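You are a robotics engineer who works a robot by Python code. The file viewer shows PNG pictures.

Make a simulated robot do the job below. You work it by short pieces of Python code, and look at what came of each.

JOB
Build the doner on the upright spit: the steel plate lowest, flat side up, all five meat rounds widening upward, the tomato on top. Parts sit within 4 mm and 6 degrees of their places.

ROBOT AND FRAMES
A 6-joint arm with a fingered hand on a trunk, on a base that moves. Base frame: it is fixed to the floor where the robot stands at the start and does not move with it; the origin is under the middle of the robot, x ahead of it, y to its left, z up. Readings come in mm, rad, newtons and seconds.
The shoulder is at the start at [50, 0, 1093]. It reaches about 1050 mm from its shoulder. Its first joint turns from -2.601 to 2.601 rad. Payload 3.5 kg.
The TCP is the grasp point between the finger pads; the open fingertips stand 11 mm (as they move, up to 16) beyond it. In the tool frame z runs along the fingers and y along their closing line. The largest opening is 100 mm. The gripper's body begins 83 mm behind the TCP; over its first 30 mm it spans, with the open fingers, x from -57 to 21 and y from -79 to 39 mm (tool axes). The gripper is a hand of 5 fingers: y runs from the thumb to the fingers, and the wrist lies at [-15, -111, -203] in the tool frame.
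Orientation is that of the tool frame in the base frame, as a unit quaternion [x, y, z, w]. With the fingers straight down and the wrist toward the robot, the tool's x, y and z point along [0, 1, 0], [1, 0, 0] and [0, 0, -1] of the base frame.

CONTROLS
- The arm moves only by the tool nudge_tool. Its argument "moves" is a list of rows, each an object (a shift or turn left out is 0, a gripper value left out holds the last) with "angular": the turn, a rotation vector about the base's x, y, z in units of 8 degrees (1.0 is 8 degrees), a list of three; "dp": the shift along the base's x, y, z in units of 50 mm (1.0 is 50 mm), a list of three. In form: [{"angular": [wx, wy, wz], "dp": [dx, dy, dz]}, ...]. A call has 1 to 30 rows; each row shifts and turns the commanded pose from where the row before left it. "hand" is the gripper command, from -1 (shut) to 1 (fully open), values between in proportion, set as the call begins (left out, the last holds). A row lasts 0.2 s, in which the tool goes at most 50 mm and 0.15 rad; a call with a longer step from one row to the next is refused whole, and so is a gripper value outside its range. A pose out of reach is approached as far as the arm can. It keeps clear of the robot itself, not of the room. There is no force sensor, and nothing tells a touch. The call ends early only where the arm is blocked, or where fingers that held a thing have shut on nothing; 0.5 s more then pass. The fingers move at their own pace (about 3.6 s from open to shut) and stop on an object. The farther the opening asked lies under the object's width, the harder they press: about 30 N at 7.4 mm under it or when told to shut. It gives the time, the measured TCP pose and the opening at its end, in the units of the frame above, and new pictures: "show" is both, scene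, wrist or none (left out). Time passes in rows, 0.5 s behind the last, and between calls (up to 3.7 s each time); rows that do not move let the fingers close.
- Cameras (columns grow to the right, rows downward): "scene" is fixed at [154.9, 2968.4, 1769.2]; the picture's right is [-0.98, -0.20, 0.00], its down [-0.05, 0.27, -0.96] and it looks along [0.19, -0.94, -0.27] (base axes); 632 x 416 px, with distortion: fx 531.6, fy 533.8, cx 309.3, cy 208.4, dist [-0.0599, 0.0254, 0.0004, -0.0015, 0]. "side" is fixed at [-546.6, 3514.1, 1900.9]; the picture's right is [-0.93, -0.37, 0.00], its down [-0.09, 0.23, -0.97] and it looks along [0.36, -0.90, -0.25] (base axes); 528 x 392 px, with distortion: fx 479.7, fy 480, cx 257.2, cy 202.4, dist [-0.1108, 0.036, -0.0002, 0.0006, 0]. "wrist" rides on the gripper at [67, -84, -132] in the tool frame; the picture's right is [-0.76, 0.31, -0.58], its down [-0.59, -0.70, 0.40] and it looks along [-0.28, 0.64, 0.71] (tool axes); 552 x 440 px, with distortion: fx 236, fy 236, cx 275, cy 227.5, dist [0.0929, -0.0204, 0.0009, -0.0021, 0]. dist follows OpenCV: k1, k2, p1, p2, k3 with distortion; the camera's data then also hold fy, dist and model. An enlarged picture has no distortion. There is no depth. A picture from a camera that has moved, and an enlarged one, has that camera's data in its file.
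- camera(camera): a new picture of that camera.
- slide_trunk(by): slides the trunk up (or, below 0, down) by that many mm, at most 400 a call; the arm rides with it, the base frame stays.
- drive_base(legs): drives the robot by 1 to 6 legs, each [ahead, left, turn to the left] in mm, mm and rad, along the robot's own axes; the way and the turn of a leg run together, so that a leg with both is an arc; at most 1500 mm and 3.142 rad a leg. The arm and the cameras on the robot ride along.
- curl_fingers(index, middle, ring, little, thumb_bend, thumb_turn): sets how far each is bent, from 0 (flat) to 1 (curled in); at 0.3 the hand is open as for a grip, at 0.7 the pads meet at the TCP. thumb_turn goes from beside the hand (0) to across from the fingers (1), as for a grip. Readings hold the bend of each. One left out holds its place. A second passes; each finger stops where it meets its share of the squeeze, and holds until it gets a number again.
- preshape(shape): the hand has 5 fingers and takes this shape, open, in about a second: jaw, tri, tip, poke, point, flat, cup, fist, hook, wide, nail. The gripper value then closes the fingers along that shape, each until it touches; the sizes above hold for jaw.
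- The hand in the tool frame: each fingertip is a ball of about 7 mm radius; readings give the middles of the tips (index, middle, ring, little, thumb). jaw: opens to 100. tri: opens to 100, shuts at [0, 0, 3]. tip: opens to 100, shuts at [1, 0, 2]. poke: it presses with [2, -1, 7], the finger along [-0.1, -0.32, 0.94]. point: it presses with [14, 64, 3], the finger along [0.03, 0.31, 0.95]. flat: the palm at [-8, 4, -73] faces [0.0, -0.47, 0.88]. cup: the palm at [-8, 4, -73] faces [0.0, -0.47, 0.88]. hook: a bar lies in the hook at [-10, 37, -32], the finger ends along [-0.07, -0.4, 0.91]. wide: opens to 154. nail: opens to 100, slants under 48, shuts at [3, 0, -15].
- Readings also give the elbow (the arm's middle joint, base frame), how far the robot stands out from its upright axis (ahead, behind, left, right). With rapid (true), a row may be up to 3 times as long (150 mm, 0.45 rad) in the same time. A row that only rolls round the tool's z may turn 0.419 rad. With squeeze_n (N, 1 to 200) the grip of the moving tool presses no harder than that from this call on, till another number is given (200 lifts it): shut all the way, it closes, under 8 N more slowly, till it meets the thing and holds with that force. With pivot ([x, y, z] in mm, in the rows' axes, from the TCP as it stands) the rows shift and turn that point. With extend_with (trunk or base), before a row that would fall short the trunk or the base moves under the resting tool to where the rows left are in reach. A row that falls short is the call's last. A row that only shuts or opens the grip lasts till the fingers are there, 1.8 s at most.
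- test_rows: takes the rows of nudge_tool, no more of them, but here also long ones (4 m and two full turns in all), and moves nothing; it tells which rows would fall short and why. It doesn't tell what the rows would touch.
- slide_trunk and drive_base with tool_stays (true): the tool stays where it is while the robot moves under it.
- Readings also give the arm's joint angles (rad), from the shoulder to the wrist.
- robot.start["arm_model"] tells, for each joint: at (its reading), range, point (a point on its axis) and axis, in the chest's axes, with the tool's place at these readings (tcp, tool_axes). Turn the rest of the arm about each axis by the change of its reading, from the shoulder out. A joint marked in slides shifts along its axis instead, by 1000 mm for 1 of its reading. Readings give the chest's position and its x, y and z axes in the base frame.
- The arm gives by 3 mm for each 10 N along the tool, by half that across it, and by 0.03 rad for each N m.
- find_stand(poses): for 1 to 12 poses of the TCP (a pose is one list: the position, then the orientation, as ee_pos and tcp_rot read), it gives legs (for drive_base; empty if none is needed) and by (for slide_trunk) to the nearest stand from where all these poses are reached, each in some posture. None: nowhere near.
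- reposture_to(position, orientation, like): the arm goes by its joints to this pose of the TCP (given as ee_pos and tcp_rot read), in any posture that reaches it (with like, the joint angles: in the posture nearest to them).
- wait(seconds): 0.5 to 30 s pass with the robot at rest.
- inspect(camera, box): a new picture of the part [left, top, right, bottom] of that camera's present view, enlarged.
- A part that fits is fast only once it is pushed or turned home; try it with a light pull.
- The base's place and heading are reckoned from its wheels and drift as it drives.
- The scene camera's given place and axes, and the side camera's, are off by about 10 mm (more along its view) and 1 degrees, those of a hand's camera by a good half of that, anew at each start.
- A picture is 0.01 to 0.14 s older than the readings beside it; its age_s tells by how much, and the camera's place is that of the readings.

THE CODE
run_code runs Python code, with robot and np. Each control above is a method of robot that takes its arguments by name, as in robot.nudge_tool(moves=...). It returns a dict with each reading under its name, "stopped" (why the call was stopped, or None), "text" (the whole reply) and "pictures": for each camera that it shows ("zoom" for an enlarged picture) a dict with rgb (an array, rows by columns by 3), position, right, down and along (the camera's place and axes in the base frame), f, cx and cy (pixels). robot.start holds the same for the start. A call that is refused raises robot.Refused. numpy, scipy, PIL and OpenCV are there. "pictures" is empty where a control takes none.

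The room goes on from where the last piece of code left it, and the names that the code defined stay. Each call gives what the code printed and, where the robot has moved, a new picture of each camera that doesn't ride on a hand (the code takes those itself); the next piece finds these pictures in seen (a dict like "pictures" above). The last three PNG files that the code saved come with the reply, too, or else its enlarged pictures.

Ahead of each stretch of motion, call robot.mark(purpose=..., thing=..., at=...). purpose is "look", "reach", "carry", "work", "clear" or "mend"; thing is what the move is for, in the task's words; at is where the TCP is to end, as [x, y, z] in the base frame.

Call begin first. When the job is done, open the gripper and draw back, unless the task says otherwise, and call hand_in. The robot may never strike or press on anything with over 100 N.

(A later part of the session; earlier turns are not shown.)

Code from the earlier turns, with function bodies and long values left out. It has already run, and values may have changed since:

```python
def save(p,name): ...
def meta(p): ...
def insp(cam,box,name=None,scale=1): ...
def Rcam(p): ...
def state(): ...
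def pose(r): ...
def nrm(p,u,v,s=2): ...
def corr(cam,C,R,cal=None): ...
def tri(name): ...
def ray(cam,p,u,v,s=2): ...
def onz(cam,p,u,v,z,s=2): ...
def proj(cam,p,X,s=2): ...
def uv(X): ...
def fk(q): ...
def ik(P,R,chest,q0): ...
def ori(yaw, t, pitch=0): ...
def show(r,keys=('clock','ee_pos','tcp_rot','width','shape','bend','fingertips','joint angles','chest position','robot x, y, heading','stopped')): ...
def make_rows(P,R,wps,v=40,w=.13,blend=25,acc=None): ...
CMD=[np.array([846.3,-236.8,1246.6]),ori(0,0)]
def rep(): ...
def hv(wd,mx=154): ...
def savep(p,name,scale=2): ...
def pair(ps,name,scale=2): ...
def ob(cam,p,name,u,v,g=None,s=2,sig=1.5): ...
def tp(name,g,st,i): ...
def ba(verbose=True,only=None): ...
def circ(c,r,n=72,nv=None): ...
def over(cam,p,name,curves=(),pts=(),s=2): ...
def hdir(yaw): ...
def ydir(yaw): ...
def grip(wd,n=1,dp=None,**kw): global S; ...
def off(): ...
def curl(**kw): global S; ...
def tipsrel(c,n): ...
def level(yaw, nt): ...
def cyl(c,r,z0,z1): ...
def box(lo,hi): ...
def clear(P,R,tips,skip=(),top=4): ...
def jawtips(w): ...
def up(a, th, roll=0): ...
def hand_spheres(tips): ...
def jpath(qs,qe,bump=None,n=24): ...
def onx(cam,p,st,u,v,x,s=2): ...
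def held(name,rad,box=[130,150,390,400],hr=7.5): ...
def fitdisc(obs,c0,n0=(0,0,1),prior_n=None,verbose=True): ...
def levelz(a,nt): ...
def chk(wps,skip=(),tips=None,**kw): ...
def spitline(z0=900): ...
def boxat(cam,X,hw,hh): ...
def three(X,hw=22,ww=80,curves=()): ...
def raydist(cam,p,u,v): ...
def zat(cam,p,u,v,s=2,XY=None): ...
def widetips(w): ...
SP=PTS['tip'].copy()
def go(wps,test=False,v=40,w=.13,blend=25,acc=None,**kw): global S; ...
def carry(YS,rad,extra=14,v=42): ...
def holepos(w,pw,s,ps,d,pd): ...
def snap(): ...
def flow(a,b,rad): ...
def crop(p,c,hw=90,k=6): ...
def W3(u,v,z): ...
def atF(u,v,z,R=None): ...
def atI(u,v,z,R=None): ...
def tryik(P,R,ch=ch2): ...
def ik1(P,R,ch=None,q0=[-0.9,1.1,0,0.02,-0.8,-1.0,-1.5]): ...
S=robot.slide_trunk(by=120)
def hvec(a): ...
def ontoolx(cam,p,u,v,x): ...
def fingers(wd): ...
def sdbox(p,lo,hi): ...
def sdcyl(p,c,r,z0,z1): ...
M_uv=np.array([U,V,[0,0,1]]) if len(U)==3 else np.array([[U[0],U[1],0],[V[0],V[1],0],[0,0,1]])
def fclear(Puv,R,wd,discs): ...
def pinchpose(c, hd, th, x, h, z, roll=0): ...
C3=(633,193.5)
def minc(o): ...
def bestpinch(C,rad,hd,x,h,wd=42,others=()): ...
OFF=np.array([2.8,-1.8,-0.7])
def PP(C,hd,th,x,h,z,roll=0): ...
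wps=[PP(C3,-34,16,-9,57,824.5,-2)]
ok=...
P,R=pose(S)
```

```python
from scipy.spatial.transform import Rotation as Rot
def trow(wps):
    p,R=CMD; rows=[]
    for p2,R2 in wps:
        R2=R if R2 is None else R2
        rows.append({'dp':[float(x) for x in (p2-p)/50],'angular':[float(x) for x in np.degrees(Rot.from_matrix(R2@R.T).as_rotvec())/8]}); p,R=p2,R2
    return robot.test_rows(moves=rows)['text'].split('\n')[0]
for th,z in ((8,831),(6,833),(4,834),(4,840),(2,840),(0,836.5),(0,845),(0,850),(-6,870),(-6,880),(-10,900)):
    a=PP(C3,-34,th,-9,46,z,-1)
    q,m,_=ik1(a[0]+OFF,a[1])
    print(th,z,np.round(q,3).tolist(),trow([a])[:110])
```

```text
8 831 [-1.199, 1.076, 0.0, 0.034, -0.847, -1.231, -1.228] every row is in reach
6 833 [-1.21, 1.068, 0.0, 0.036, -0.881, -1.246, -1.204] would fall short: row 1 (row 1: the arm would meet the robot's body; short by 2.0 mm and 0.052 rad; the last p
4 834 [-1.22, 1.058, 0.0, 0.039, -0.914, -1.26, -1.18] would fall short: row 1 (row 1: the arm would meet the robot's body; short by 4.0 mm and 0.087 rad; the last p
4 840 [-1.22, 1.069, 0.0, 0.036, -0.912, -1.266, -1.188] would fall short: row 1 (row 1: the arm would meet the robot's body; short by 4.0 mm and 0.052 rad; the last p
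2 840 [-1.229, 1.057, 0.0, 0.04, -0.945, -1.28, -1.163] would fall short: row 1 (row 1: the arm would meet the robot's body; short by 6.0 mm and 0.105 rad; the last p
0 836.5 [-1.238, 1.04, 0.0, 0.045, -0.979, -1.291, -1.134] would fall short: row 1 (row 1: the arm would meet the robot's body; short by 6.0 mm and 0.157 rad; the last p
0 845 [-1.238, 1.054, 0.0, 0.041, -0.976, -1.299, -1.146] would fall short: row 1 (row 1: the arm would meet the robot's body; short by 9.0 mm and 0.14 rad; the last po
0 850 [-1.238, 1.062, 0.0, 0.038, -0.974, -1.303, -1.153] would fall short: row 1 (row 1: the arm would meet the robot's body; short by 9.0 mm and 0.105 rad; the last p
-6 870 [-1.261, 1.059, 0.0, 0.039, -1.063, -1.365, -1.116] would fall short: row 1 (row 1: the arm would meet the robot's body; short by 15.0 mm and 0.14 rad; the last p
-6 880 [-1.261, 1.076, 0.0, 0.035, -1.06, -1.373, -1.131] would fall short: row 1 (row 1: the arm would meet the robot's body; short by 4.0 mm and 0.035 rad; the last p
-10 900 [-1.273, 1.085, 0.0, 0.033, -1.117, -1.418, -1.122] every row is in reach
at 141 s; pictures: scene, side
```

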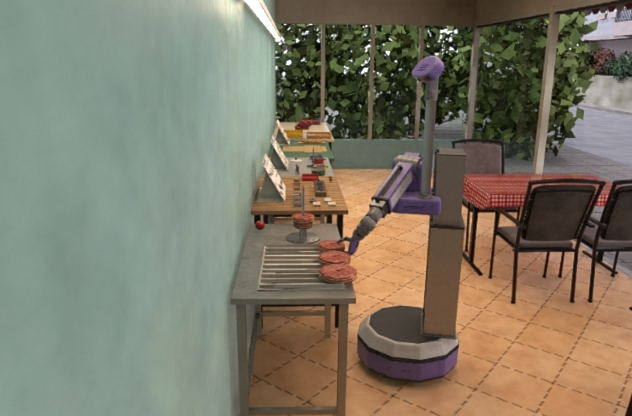

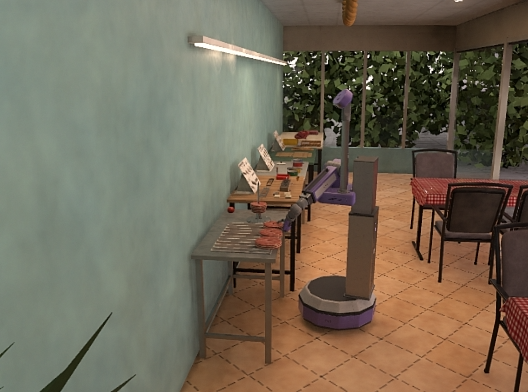

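```python
ok=go([PP(C3,-34,10,-9,45,832,-2),PP(C3,-34,4,-9,47,846,-2)],v=6,w=0.06,blend=1,hand=hv(36))
if ok:
    grip(22,n=1)
P,R=pose(S); print(uv(P))
for t in S['fingertips']: print(np.round(uv(P+R@np.array(t)),1))
w,s,d=three(W3(610,205,835),hw=45,ww=150,curves=[circ(P+R@np.array(t),7) for t in S['fingertips']])
```

```text
STOPPED clock: 142.9
ee_pos: [525.1, 339.7, 836.3]
tcp_rot: [-0.438, 0.609, -0.55, 0.367]
width: 34.0
shape: wide
bend: [0.54, 0.55, 0.56, 0.55, 0.56, 1.0]
fingertips: [[5.2, 26.2, 3.6], [-11.1, 25.6, 4.1], [-27.5, 26.4, -0.5], [-42.1, 28.8, -11.7], [-0.2, -26.1, 3.0]]
joint angles: [-1.203, 1.08, 0.0, 0.033, -0.855, -1.25, -1.241]
elbow: [328.0, 341.5, 1021.8]
joints allow a turn about the tool's z of: [0.0, -0.524]
trunk travel left (down, up): [-709.0, 1.0]
robot x, y, heading: [144.0, -0.8, 0.002]
stands out: [401.0, 332.0, 474.0, 310.0]
chest position: [143.2, 2.1, 1213.5]
chest axes: [[1.0, -0.0002, 0.0], [0.0002, 1.0, -0.0018], [0.0, 0.0018, 1.0]]
stopped in row 6: the arm was blocked; the commanded pose is now the measured one
[589.17 209.76 836.3 ]
[586.  204.5 810.1]
[595.5 217.8 810. ]
[600.7 234.  809.2]
[599.3 252.4 807.7]
[595.  207.2 861.8]
at 143 s; pictures: scene, side, a.png, b.png, c.png
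```

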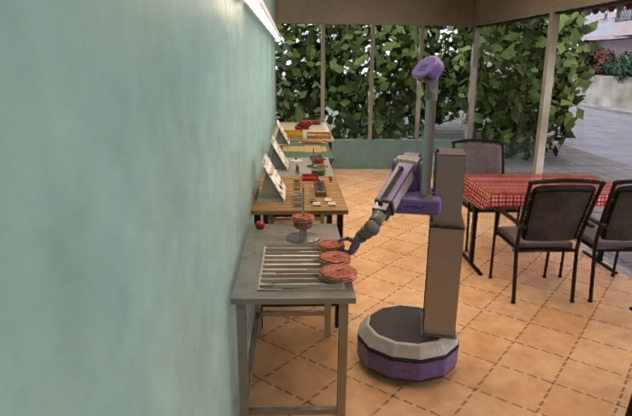

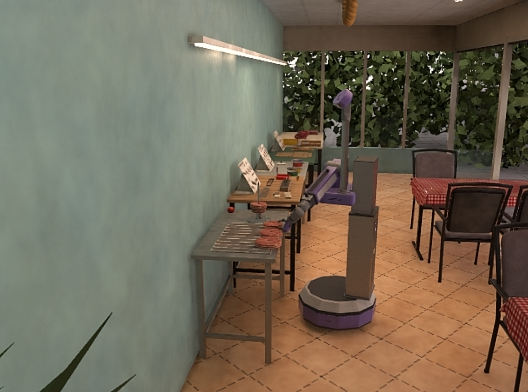

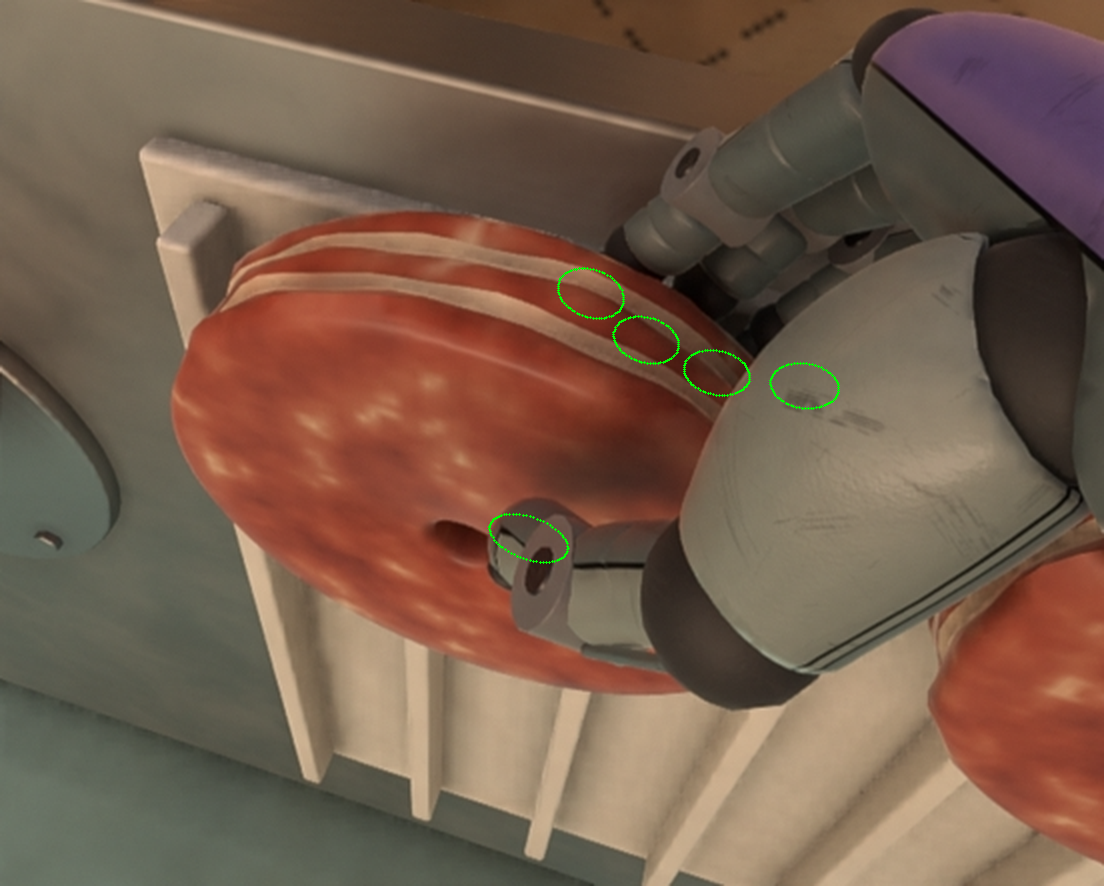

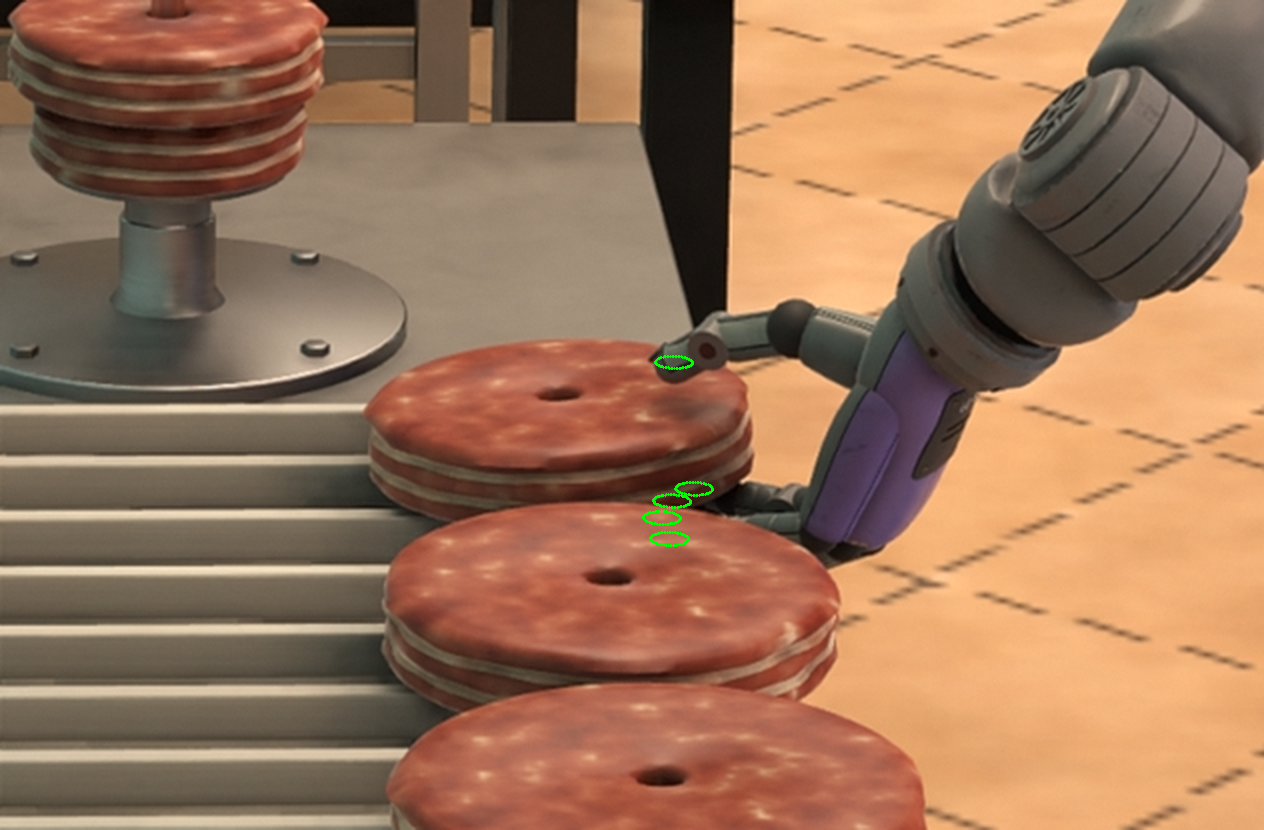

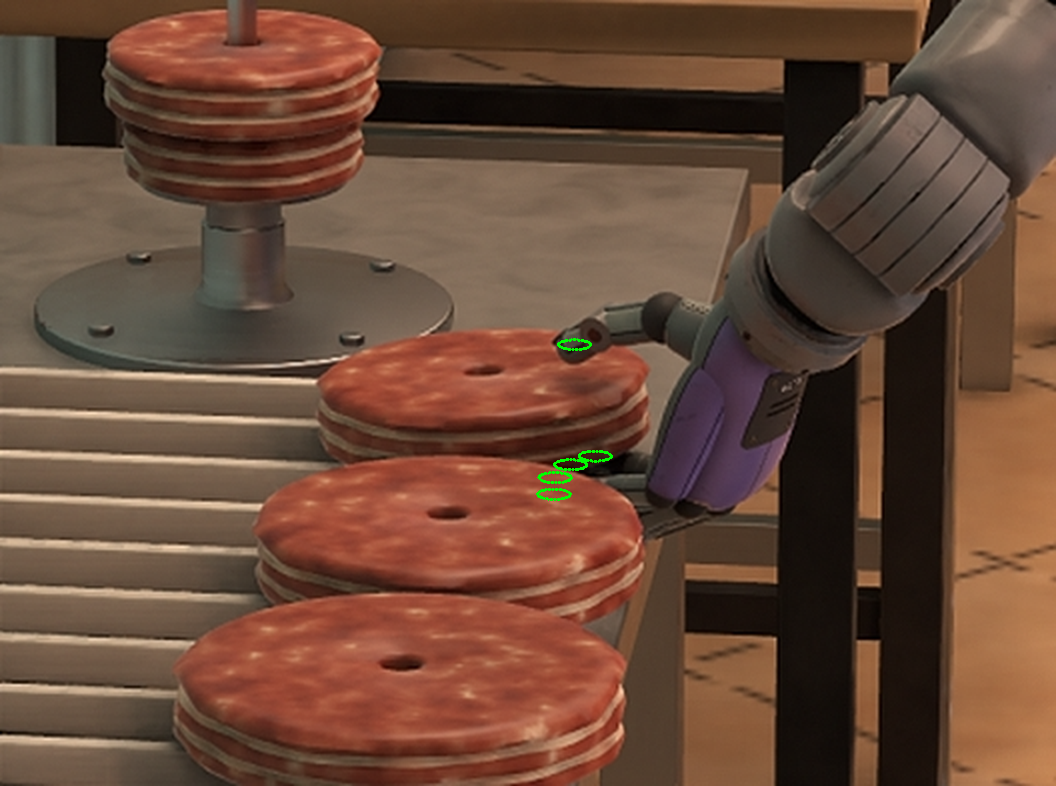

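```python
P,R=pose(S); print(CMD[0]-P, np.degrees(Rot.from_matrix(CMD[1]@R.T).magnitude()), np.degrees(np.arcsin(-R[2,2])))
CMD[0]=P.copy(); CMD[1]=R.copy()
Rn=up(13.3-34,6,-2)
Pn=P+[0,0,11]+0.5*hvec(13.3-34)
print(ik1(P,R)[0],ik1(Pn,Rn)[0])
ok=go([(Pn,Rn)],v=6,w=0.06)
if ok:
    grip(22,n=1)
P,R=pose(S); print(uv(P))
for t in S['fingertips']: print(np.round(uv(P+R@np.array(t)),1))
w,s,d=three(W3(610,205,840),hw=45,ww=150,curves=[circ(P+R@np.array(t),7) for t in S['fingertips']])
```

```text
[0. 0. 0.] 0.0 7.212333706362913
[-1.2   1.08  0.    0.03 -0.86 -1.25 -1.24] [-1.21  1.09  0.    0.03 -0.87 -1.27 -1.24]
t 144.2 pos [524.9 340.2 847.2] err [-0.67  0.68 -0.1 ] [0.1  0.03 0.17] w 35.3 q [-1.208, 1.094, 0.0, 0.03, -0.873, -1.267, -1.241] chest [143.1, 2.2, 1213.5]
  tips [[7.2, 25.3, 3.4], [-11.0, 24.9, 3.7], [-26.9, 26.2, 1.2], [-42.1, 28.8, -11.7], [-0.1, -27.1, 3.4]] [0.55, 0.55, 0.55, 0.55, 0.56, 1.0]
t 145.6 pos [525.  340.1 846.9] err [-0.57  0.58 -0.4 ] [0.12 0.15 0.15] w 25.2 q [-1.206, 1.094, 0.0, 0.03, -0.871, -1.265, -1.243] chest [143.2, 2.2, 1213.5]
  tips [[6.1, 26.0, 3.7], [-11.8, 22.1, 4.1], [-26.7, 19.4, 0.0], [-42.5, 19.3, -10.5], [0.8, -17.1, 2.0]] [0.55, 0.57, 0.6, 0.62, 0.61, 1.0]
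[589.17 210.17 846.9 ]
[586.  203.9 820.9]
[596.7 218.4 824.1]
[601.9 233.  826.7]
[601.9 252.  827.4]
[592.2 207.9 863.7]
at 146 s; pictures: scene, side, a.png, b.png, c.png
```

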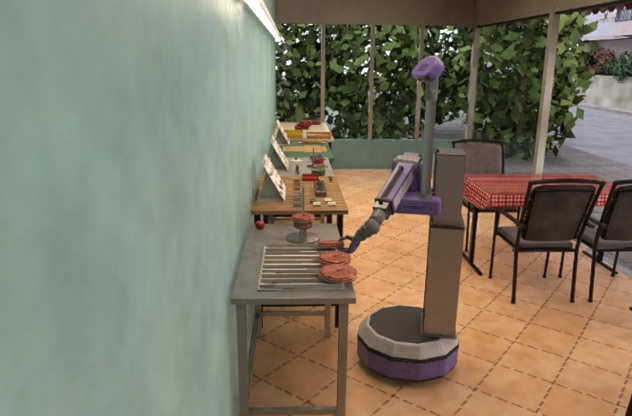

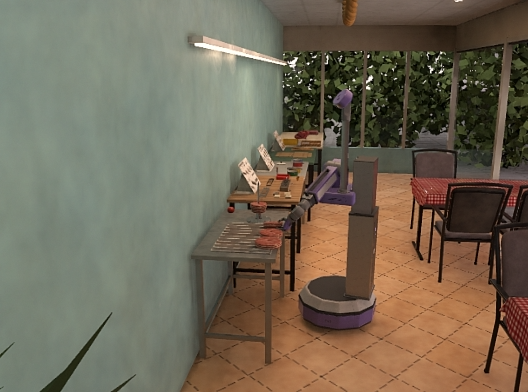

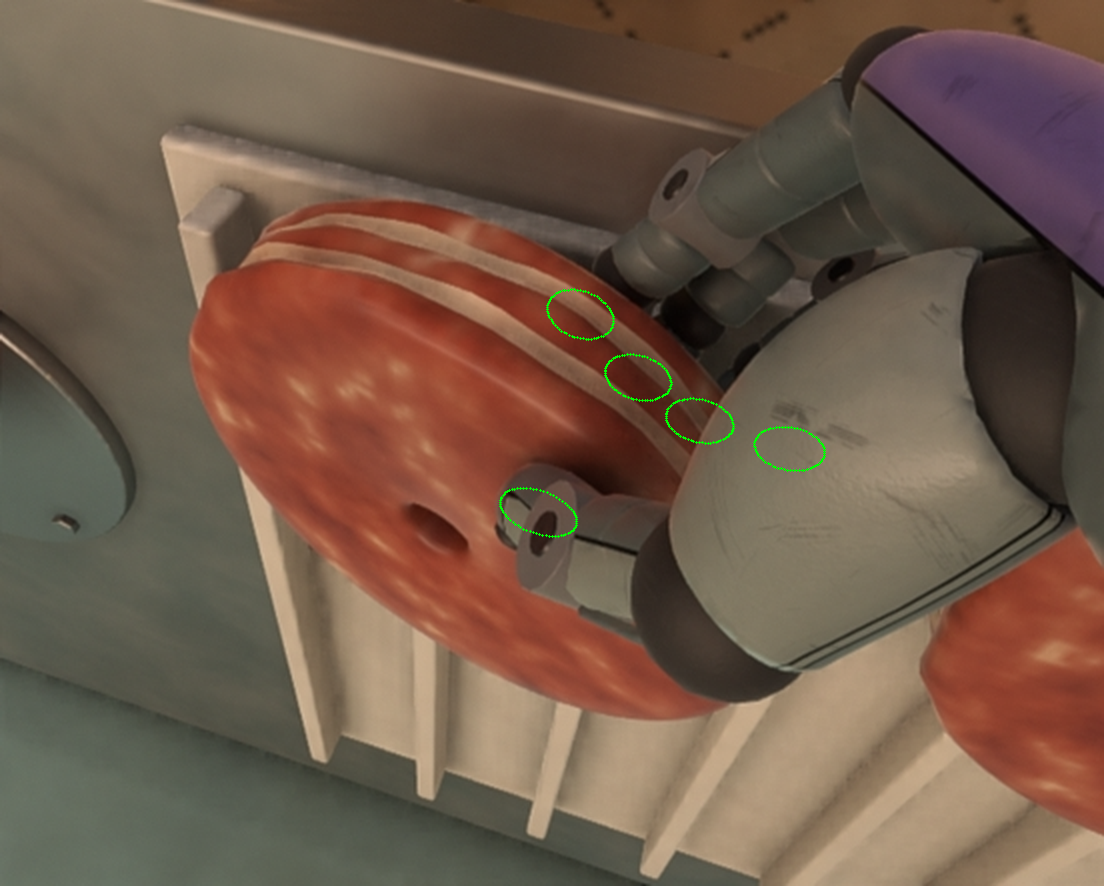

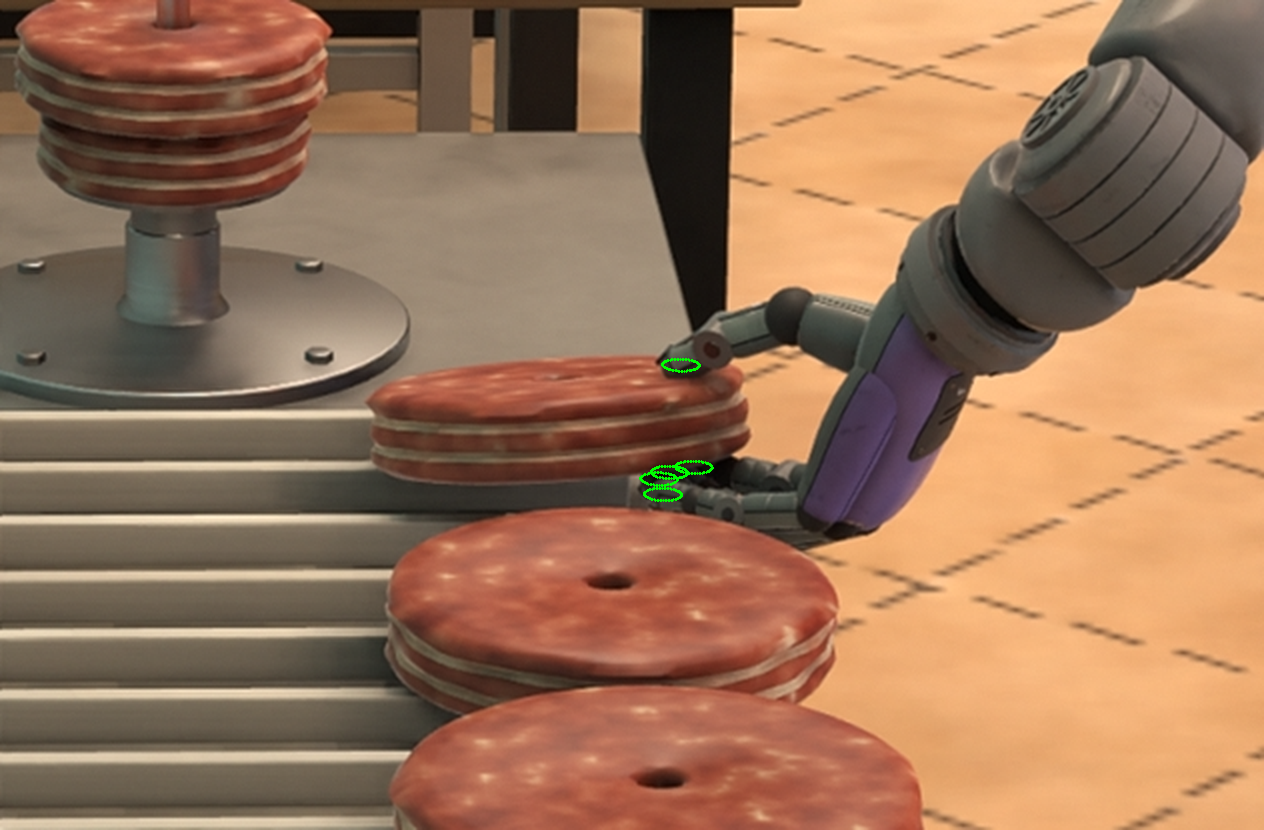

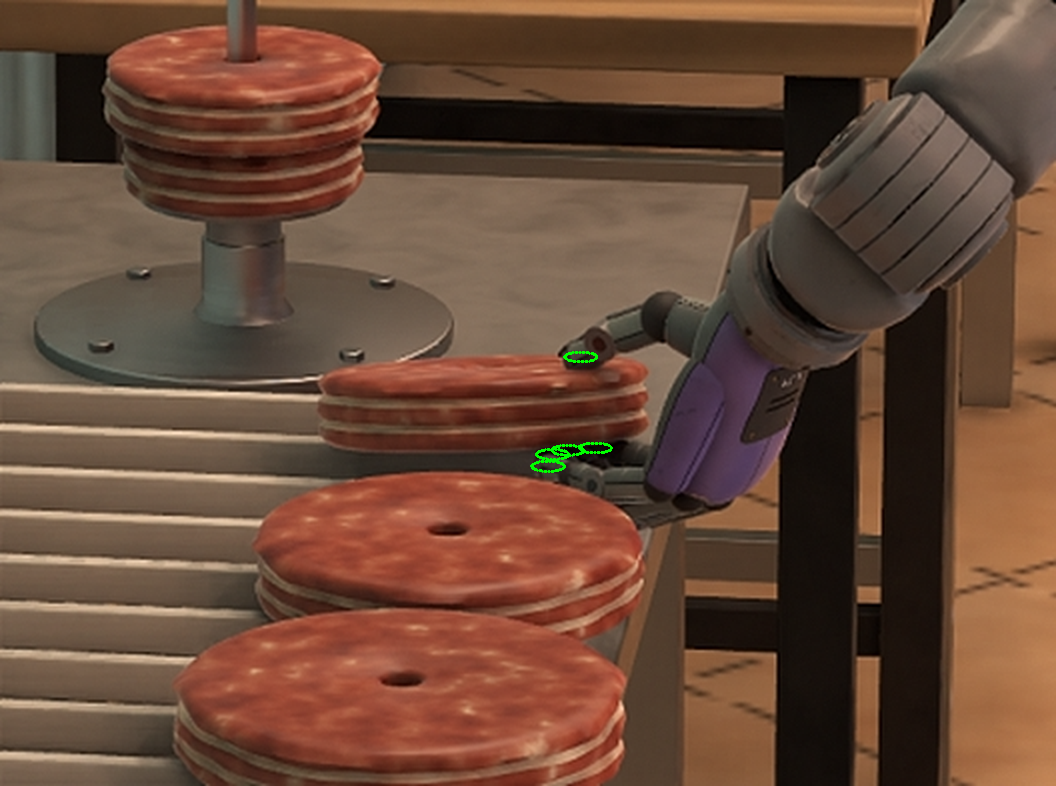

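```python
from scipy.optimize import least_squares
def sd_round(p,c,n,rad,rr=5.0):
    # c = middle of the round, rounded edges
    q=p-c; a=q@n; r=np.linalg.norm(q-a[...,None]*n,axis=-1)
    dq=np.stack([r-(rad-rr),np.abs(a)-(16-rr)],-1)
    return np.linalg.norm(np.maximum(dq,0),axis=-1)+np.minimum(dq.max(-1),0)-rr
def fitround(sil,holes,rad,c0,n0=(0,0,1),verbose=True):
    rs=[ray(cam,p,u,v) for cam,p,pts in sil for u,v in pts]
    hs=[ray(cam,p,u,v) for cam,p,(u,v) in holes]
    def un(x):
        n=np.array([x[3],x[4],1.]); return x[:3],n/np.linalg.norm(n)
    def res(x):
        c,n=un(x); r=[]
        for o,dv in rs:
            dv=dv/np.linalg.norm(dv); t=(c-o)@dv+np.linspace(-rad-10,rad+10,600)
            r.append(sd_round(o+t[:,None]*dv,c,n,rad).min())
        for o,dv in hs:
            dv=dv/np.linalg.norm(dv); e=c+15.2*n-o; r+=list(2*(e-(e@dv)*dv))
        return np.array(r)
    n0=np.array(n0,float)
    f=least_squares(res,np.r_[c0,n0[0]/n0[2],n0[1]/n0[2]],x_scale=[1,1,1,.02,.02],diff_step=None)
    c,n=un(f.x)
    if verbose: print('mid',c,'n',np.round(n,3).tolist(),'tilt',round(np.degrees(np.arccos(n[2])),1),'res',np.round(f.fun,1).tolist())
    return c,n
sil=[('wrist',w,[(190,345),(215,420),(290,520),(400,620),(520,688),(640,719),(700,715),(310,206),(380,200),(470,215),(560,255),(640,308),(700,365)]),
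     ('scene',s,[(371,440),(420,376),(500,363),(600,356),(748,420),(420,480),(520,483),(620,477)]),
     ('side',d,[(319,410),(370,364),(450,356),(530,354),(647,400),(380,450),(460,451),(540,448)])]
c,n=fitround(sil,[('wrist',w,(436,529)),('scene',s,(559,377))],73,W3(635,192,835))
P,R=pose(S); print('tool',R.T@(c-P),R.T@n, 'uv n',M_uv@n)
for t in S['fingertips']:
    q=P+R@np.array(t)-c; a=q@n; print(round(a,1),round(np.linalg.norm(q-a*n),1), np.round(R.T@(q-a*n),1))
```

```text
mid [576.45 327.42 834.26] n [0.12, -0.207, 0.971] tilt 13.8 res [-1.0, -1.5, -1.4, -0.2, -0.6, -1.7, -1.3, 0.1, -0.8, -0.1, 0.1, 0.3, 0.2, 0.5, -0.1, 0.6, 0.6, -1.0, -1.1, -0.5, -0.1, 0.8, 0.1, 0.9, 0.4, -2.1, -0.7, -0.2, 0.1, 0.8, -0.4, 1.6, 0.7, 0.9, -2.4]
tool [-6.4   6.69 53.69] [ 0.18 -0.98  0.08] uv n [ 0.07 -0.23  0.97]
-20.6 51.0 [ 16.3  -0.8 -48.4]
-20.0 48.2 [ -1.7  -4.2 -48. ]
-20.4 55.1 [-16.5  -7.3 -52.1]
-24.1 70.7 [-31.6 -11.  -62.3]
20.5 53.5 [  3.4  -3.7 -53.3]
at 146 s; pictures: none, as the robot has not moved
```

```python
ct=R.T@(c-P); nt=R.T@n
def rotto(R,nt,frac=1.0):
    nn=R@nt; ax=np.cross(nn,[0,0,1]); a=np.arcsin(np.linalg.norm(ax))
    return Rot.from_rotvec(ax/np.linalg.norm(ax)*a*frac).as_matrix()@R
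Rn=rotto(CMD[1],nt,0.55); Pn=CMD[0]+[0,0,25]
print(ik1(Pn,Rn)[0])
WB=[60,110,390,373]
def wsnap():
    return robot.inspect(camera='wrist',box=WB)['pictures']['zoom']
wa=wsnap()
robot.mark(purpose='carry',thing='third meat round',at=[float(x) for x in np.array([SP[0],SP[1],965])-53*hvec(-45)])
ok=go([(Pn,Rn)],v=7,acc=3,w=0.05)
wb=wsnap()
P,R=pose(S)
c=P+R@ct; n=R@nt
w,s,d=three(c,hw=45,ww=150,curves=[circ(c+15.2*n,8,nv=n),circ(c+12*n,73,nv=n),circ(c-12*n,73,nv=n)])
```

```text
[-1.23  1.11  0.    0.04 -0.94 -1.38 -1.28]
t 147.3 pos [526.3 340.7 872.9] err [0.73 1.18 0.6 ] [-0.03 -0.04  0.18] w 25.9 q [-1.234, 1.108, 0.0, 0.037, -0.941, -1.384, -1.278] chest [143.3, 2.3, 1213.5]
  tips [[6.0, 24.8, 3.7], [-11.8, 22.1, 4.1], [-26.7, 19.4, 0.0], [-42.5, 19.3, -10.5], [-0.4, -19.1, 2.9]] [0.55, 0.58, 0.6, 0.62, 0.61, 1.0]
at 147 s; pictures: scene, side, a.png, b.png, c.png
```

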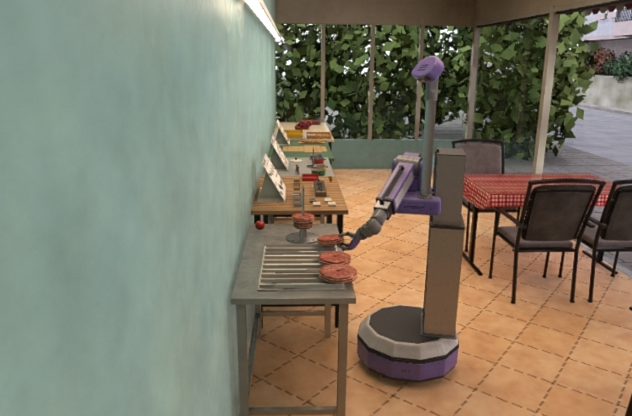

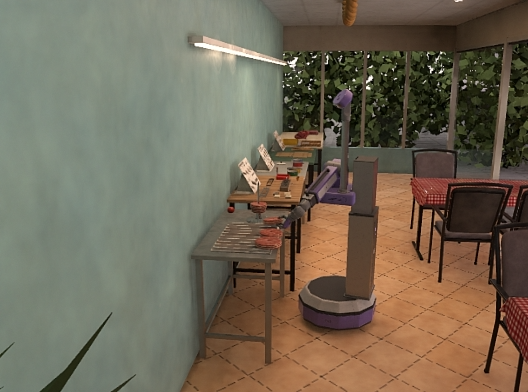

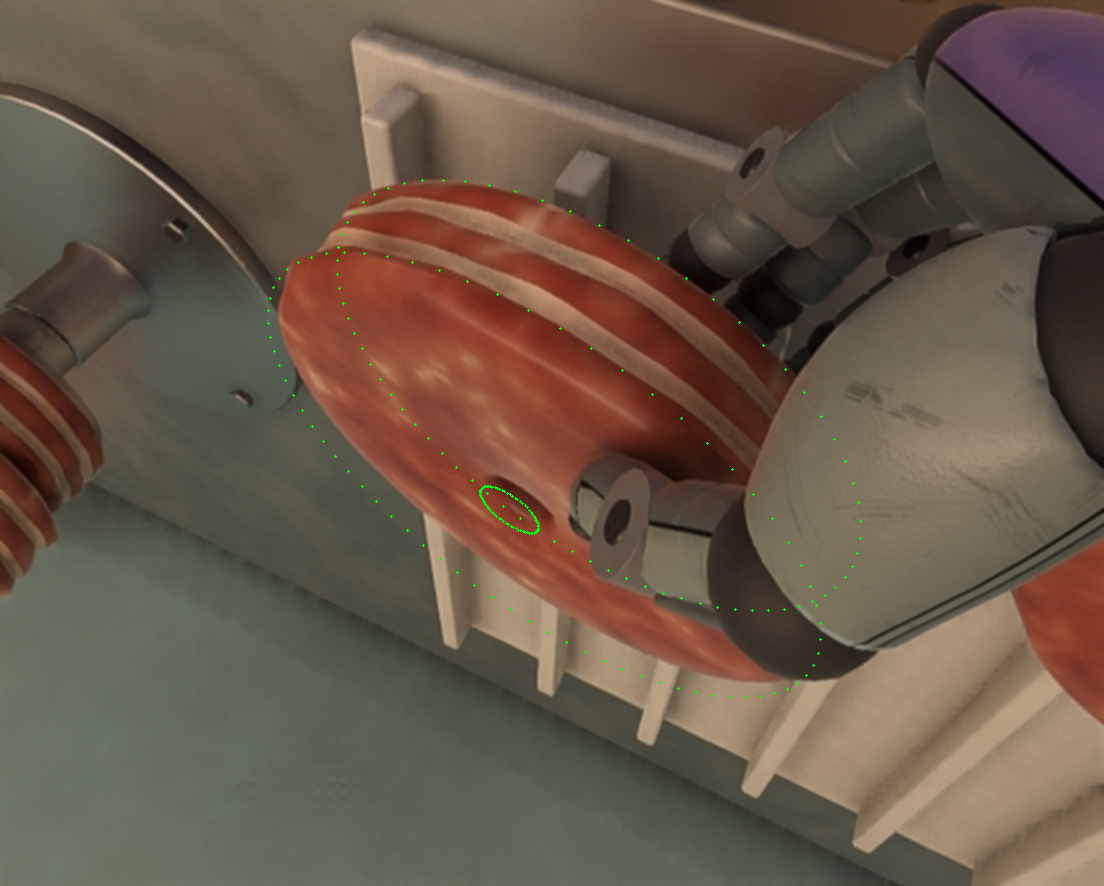

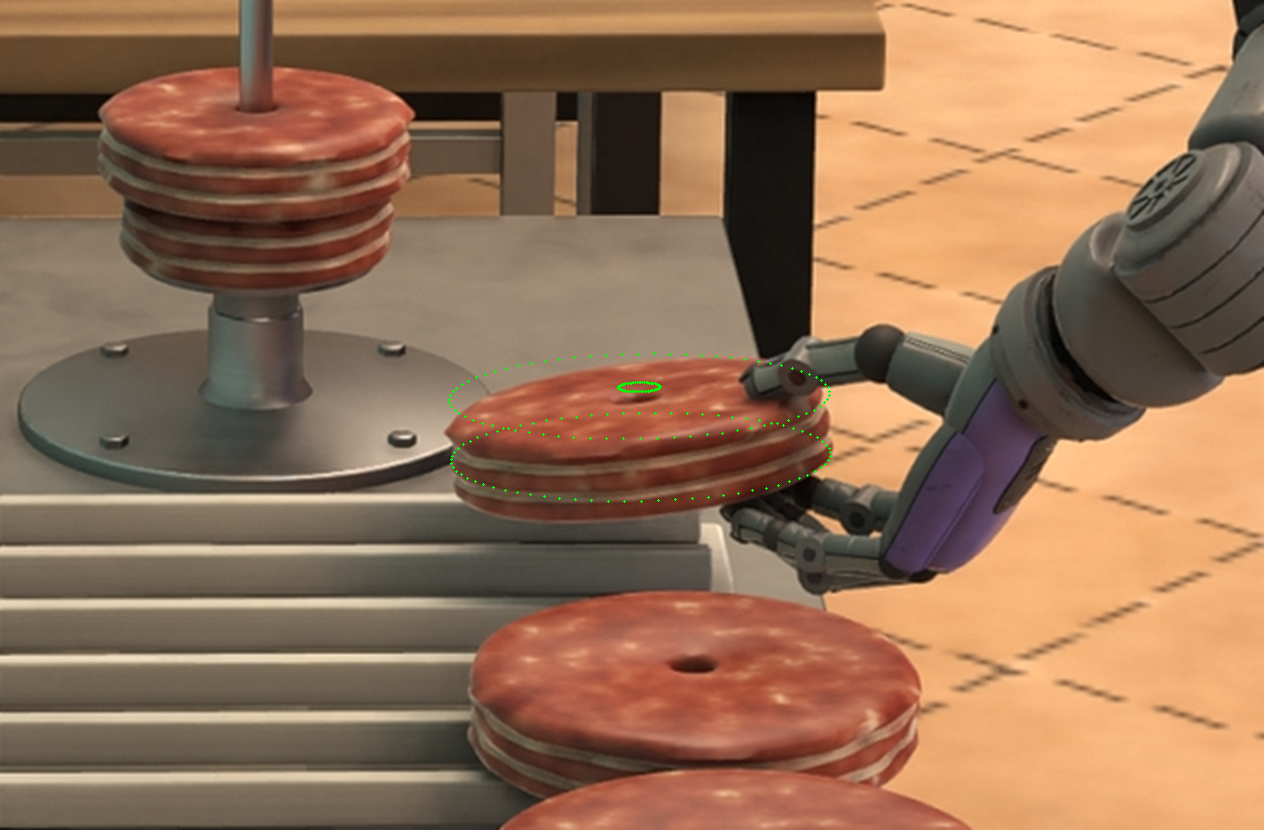

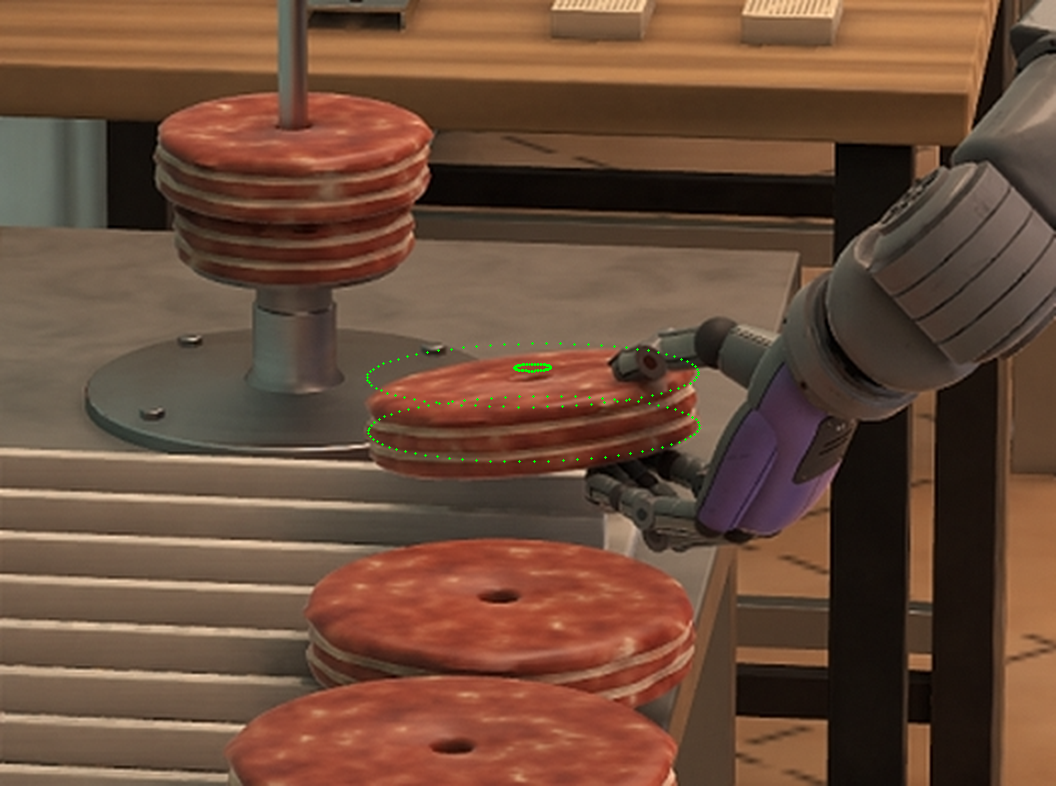

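```python
sil=[('wrist',w,[(280,315),(305,390),(380,476),(480,555),(580,620),(680,667),(760,682),(400,183),(450,181),(540,204),(640,250),(720,305),(780,360)]),
     ('scene',s,[(452,470),(490,399),(560,376),(640,362),(720,357),(829,425),(490,515),(560,522),(640,519),(700,509)]),
     ('side',d,[(369,435),(410,378),(480,360),(560,350),(695,405),(410,476),(480,478),(550,472)])]
c,n=fitround(sil,[('wrist',w,(517,503)),('scene',s,(636,397)),('side',d,(530,377))],73,c,n)
def inhand(c,n):
    P,R=pose(S); ct=R.T@(c-P); nt=R.T@n
    print('tool',ct,np.round(nt,3).tolist(),'roll',round(np.degrees(np.arcsin(nt[0])),1),'droop',round(np.degrees(np.arcsin(nt[2])),1),'uv n',M_uv@n)
    o=[]
    for t in S['fingertips']:
        q=P+R@np.array(t)-c; a=q@n; o.append((round(a,1),round(np.linalg.norm(q-a*n),1)))
    print(np.array(o).tolist())
    return ct,nt
ct,nt=inhand(c,n)
```

```text
mid [578.21 327.78 861.23] n [0.155, -0.094, 0.983] tilt 10.5 res [-0.2, 1.5, 1.6, 0.5, 0.3, 0.1, -0.5, 0.2, -0.1, -0.4, 0.3, 0.5, 0.6, 0.4, -2.0, -1.1, -0.6, -0.7, -0.4, -0.1, 0.2, 0.8, 0.4, 0.0, -1.7, -0.5, -0.4, -1.9, 0.1, 0.4, 0.5, -1.0, 0.5, -2.2, 0.5, 0.4, -1.0, 0.7, 0.3, -0.2]
tool [-7.66 10.69 53.14] [0.149, -0.973, 0.176] roll 8.6 droop 10.1 uv n [ 0.13 -0.13  0.98]
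[[-20.4, 49.1], [-20.4, 46.2], [-20.7, 53.2], [-24.8, 68.7], [21.2, 54.9]]
at 147 s; pictures: none, as the robot has not moved
```

```python
def holdpose(a,cm,ct_=None,nt_=None):
    R_=levelz(a,nt if nt_ is None else nt_)
    return (np.array(cm,float)-R_@(ct if ct_ is None else ct_),R_)
print(levelz(-40,nt)@nt, levelz(-40,nt)[:,2])
for a in (-30,-34,-38,-42):
    for z in (1130,1040,960):
        p_,R_=holdpose(a,[SP[0],SP[1],z]); print(a,z,np.round(ik1(p_,R_)[0],3).tolist())
print(off())
```

```text
[ 0. -0.  1.] [ 0.75 -0.63  0.18]
-30 1130 [-0.628, 1.546, 0.0, -0.033, -1.095, -1.276, -1.861]
-30 1040 [-0.628, 1.348, 0.0, -0.022, -1.158, -1.191, -1.672]
-30 960 [-0.628, 1.186, 0.0, 0.002, -1.224, -1.131, -1.507]
-34 1130 [-0.64, 1.547, 0.0, -0.015, -1.103, -1.35, -1.824]
-34 1040 [-0.64, 1.357, 0.0, -0.004, -1.149, -1.267, -1.646]
-34 960 [-0.64, 1.199, 0.0, 0.019, -1.199, -1.207, -1.492]
-38 1130 [-0.648, 1.548, 0.0, 0.004, -1.107, -1.42, -1.789]
-38 1040 [-0.648, 1.365, 0.0, 0.014, -1.139, -1.34, -1.621]
-38 960 [-0.648, 1.212, 0.0, 0.036, -1.177, -1.279, -1.476]
-42 1130 [-0.653, 1.549, 0.0, 0.023, -1.11, -1.487, -1.756]
-42 1040 [-0.653, 1.372, 0.0, 0.033, -1.129, -1.41, -1.596]
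-42 960 [-0.653, 1.225, 0.0, 0.054, -1.155, -1.349, -1.46]
[0.73 1.18 0.6 ]
at 147 s; pictures: none, as the robot has not moved
```

```python
OFF=np.array([0,0.8,0.1])
def HP(a,cm):
    p_,R_=holdpose(a,cm); return (p_-OFF,R_)
dirv=np.array([c[0]-SP[0],c[1]-SP[1],0]); dirv/=np.linalg.norm(dirv)
top=np.array([SP[0],SP[1],1126.])
wps=[HP(-24,c+[0,0,45]-4*dirv),HP(-40,top+118*dirv+[0,0,8]),HP(-41,top)]
for p_,R_ in wps: print(np.round(ik1(p_,R_)[0],3).tolist())
chk(wps,skip=('m3',),v=32,w=0.08,blend=35,acc=6)
go(wps,test=True,v=32,w=0.08,blend=35,acc=6)
```

```text
[-1.257, 1.116, 0.0, 0.055, -1.069, -1.541, -1.243]
[-0.888, 1.556, 0.0, 0.017, -1.105, -1.67, -1.673]
[-0.651, 1.54, 0.0, 0.018, -1.11, -1.466, -1.757]
20 rows; q end [-0.65  1.54  0.    0.02 -1.11 -1.47 -1.76] margins [1.32 0.44 0.01 1.75 0.36 1.24] [(28.2, 'm4', 'little'), (32.6, 'rib3', 'middle'), (33.9, 'spit', 'middle'), (37.0, 'rib4', 'little'), (39.8, 'table', 'middle')]
20 NOT MOVED would fall short: row 5, 6, 7, 8, 9, 10, 11, 12, 13 (row 5: the arm would meet the robot's body; short by 4.0 mm and 0.0 rad; another posture of the arm reaches the last pose; with extend_with the robot looks for a place from which the rows are in reach)
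fingertips at the last pose, as now bent (base frame): [[733.0, 124.0, 1105.0], [745.0, 137.0, 1105.0], [752.0, 152.0, 1104.0], [754.0, 170.0, 1101.0], [735.0, 139.0, 1147.0]]
at 147 s; pictures: scene, side
```

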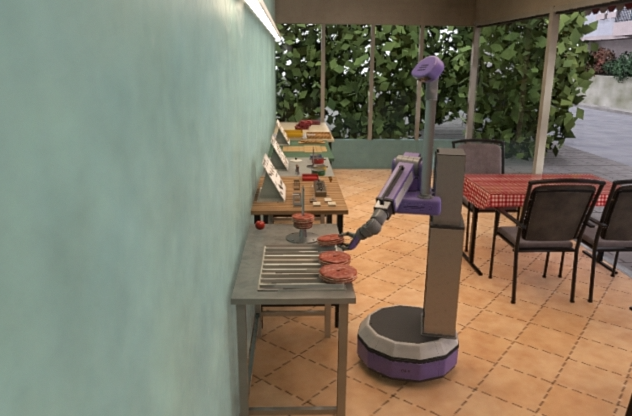

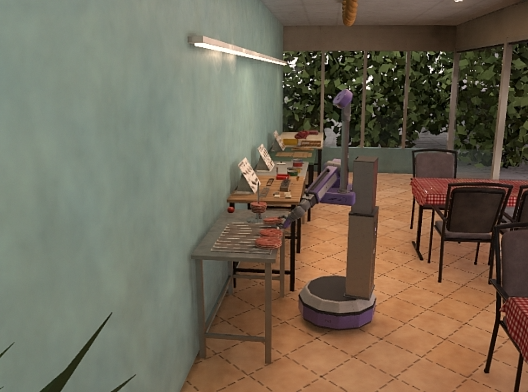

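```python
wps=[HP(-16,c+[22,-6,50]),HP(-24,[752,222,1134]),HP(-41,top)]
for p_,R_ in wps: print(np.round(ik1(p_,R_)[0],3).tolist())
def along(wps,n=5):
    p,R=CMD; out=[]
    for p2,R2 in wps:
        rv=Rot.from_matrix(R2@R.T).as_rotvec()
        for t in np.linspace(0,1,n+1)[1:]:
            out.append(ik1(p+(p2-p)*t+OFF,Rot.from_rotvec(rv*t).as_matrix()@R)[0])
        p,R=p2,R2
    out=np.array(out); print('min',np.round(out.min(0),3).tolist(),'max',np.round(out.max(0),3).tolist())
along(wps)
chk(wps,skip=('m3',),v=32,w=0.08,blend=35,acc=6)
go(wps,test=True,v=32,w=0.08,blend=35,acc=6)
```

```text
[-1.225, 1.095, 0.0, 0.022, -1.141, -1.394, -1.293]
[-0.836, 1.556, 0.0, -0.003, -1.103, -1.374, -1.821]
[-0.651, 1.54, 0.0, 0.018, -1.11, -1.466, -1.757]
min [-1.234, 1.096, 0.0, -0.013, -1.145, -1.467, -1.821] max [-0.652, 1.556, 0.0, 0.035, -0.979, -1.373, -1.28]
20 rows; q end [-0.65  1.54  0.    0.02 -1.11 -1.47 -1.76] margins [ 1.33  0.44 -0.01  1.72  0.54  1.21] [(28.4, 'm4', 'little'), (32.6, 'rib3', 'middle'), (33.9, 'spit', 'middle'), (37.0, 'rib4', 'little'), (39.8, 'table', 'middle')]
20 NOT MOVED would fall short: row 8, 9, 10, 11, 13 (row 8: joint 3 at its end (1 is at the shoulder); short by 29.0 mm and 0.017 rad; another posture of the arm reaches the last pose; with extend_with the robot looks for a place from which the rows are in reach)
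fingertips at the last pose, as now bent (base frame): [[733.0, 124.0, 1105.0], [744.0, 137.0, 1105.0], [752.0, 152.0, 1105.0], [754.0, 170.0, 1102.0], [735.0, 139.0, 1147.0]]
at 147 s; pictures: scene, side
```

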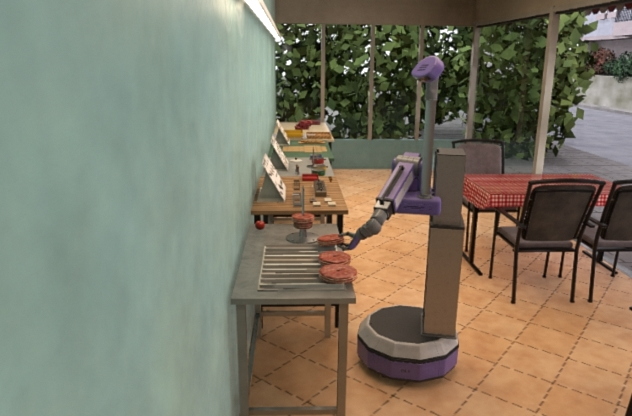

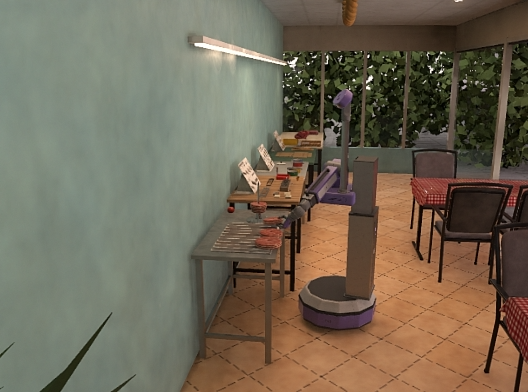

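```python
wps=[HP(-17,c+[26,-2,60]),HP(-26,[778,235,1136]),HP(-41,top)]
for p_,R_ in wps: print(np.round(ik1(p_,R_)[0],3).tolist())
along(wps)
chk(wps,skip=('m3',),v=32,w=0.08,blend=35,acc=6)
go(wps,test=True,v=32,w=0.08,blend=35,acc=6)
```

```text
[-1.219, 1.121, 0.0, 0.026, -1.132, -1.415, -1.313]
[-0.82, 1.561, 0.0, 0.034, -1.103, -1.392, -1.818]
[-0.651, 1.54, 0.0, 0.018, -1.11, -1.466, -1.757]
min [-1.233, 1.111, 0.0, 0.009, -1.138, -1.467, -1.817] max [-0.652, 1.561, 0.0, 0.036, -0.978, -1.391, -1.284]
20 rows; q end [-0.65  1.54  0.    0.02 -1.11 -1.47 -1.76] margins [1.33 0.44 0.01 1.72 0.54 1.21] [(28.4, 'm4', 'little'), (32.6, 'rib3', 'middle'), (33.9, 'spit', 'middle'), (37.0, 'rib4', 'little'), (39.8, 'table', 'middle')]
20 NOT MOVED every row is in reach
fingertips at the last pose, as now bent (base frame): [[733.0, 124.0, 1105.0], [744.0, 137.0, 1105.0], [752.0, 152.0, 1105.0], [754.0, 170.0, 1101.0], [735.0, 139.0, 1147.0]]
at 147 s; pictures: scene, side
```

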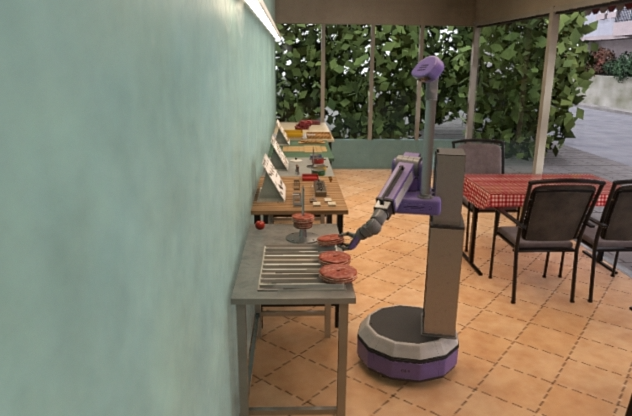

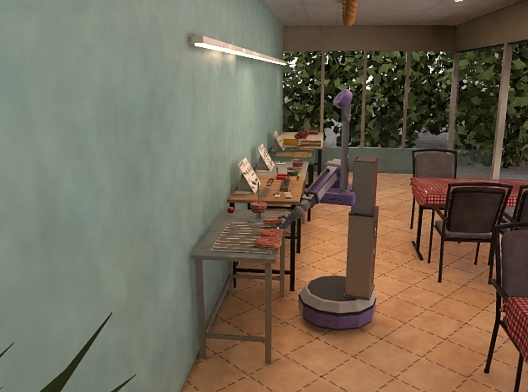

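```python
wa=wsnap()
ok=go(wps[:1],v=20,w=0.06,acc=5)
wb=wsnap()
P,R=pose(S)
c=P+R@ct; n=R@nt
w,s,d=three(c,hw=45,ww=150,curves=[circ(c+15.2*n,8,nv=n),circ(c+12*n,73,nv=n),circ(c-12*n,73,nv=n)])
import cv2
def slip(wa,wb):
    A=cv2.cvtColor(wa['rgb'],cv2.COLOR_RGB2GRAY); B=cv2.cvtColor(wb['rgb'],cv2.COLOR_RGB2GRAY)
    r=wa['rgb'].astype(int); m=((r[...,0]>1.55*r[...,1])).astype(np.uint8)
    k,lab,st,_=cv2.connectedComponentsWithStats(cv2.morphologyEx(m,cv2.MORPH_CLOSE,np.ones((13,13),np.uint8)))
    m=(lab==1+np.argmax(st[1:,4])).astype(np.uint8); m=cv2.erode(m,np.ones((19,19),np.uint8))
    B=np.clip(B*(A[m>0].mean()/B[m>0].mean()),0,255).astype(np.uint8)
    p0=cv2.goodFeaturesToTrack(A,25,0.02,12,mask=m)
    p1,st,_=cv2.calcOpticalFlowPyrLK(A,B,p0,None,winSize=(19,19),maxLevel=1)
    dd=(p1-p0)[st[:,0]==1,0]; print('slip px median',np.median(dd,0),'n',len(dd))
slip(wa,wb)
```

```text
t 149.2 pos [551.1 336.7 924. ] err [0.64 1.51 0.68] [0.17 0.17 0.22] w 26.0 q [-1.22, 1.126, 0.0, 0.026, -1.129, -1.41, -1.314] chest [143.4, 2.3, 1213.5]
  tips [[6.0, 24.8, 3.7], [-9.3, 23.3, 2.6], [-27.2, 20.7, 0.6], [-42.5, 19.3, -10.5], [-0.4, -19.1, 2.9]] [0.55, 0.58, 0.6, 0.62, 0.61, 1.0]
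slip px median [-1.54  0.98] n 25
at 149 s; pictures: scene, side, a.png, b.png, c.png
```

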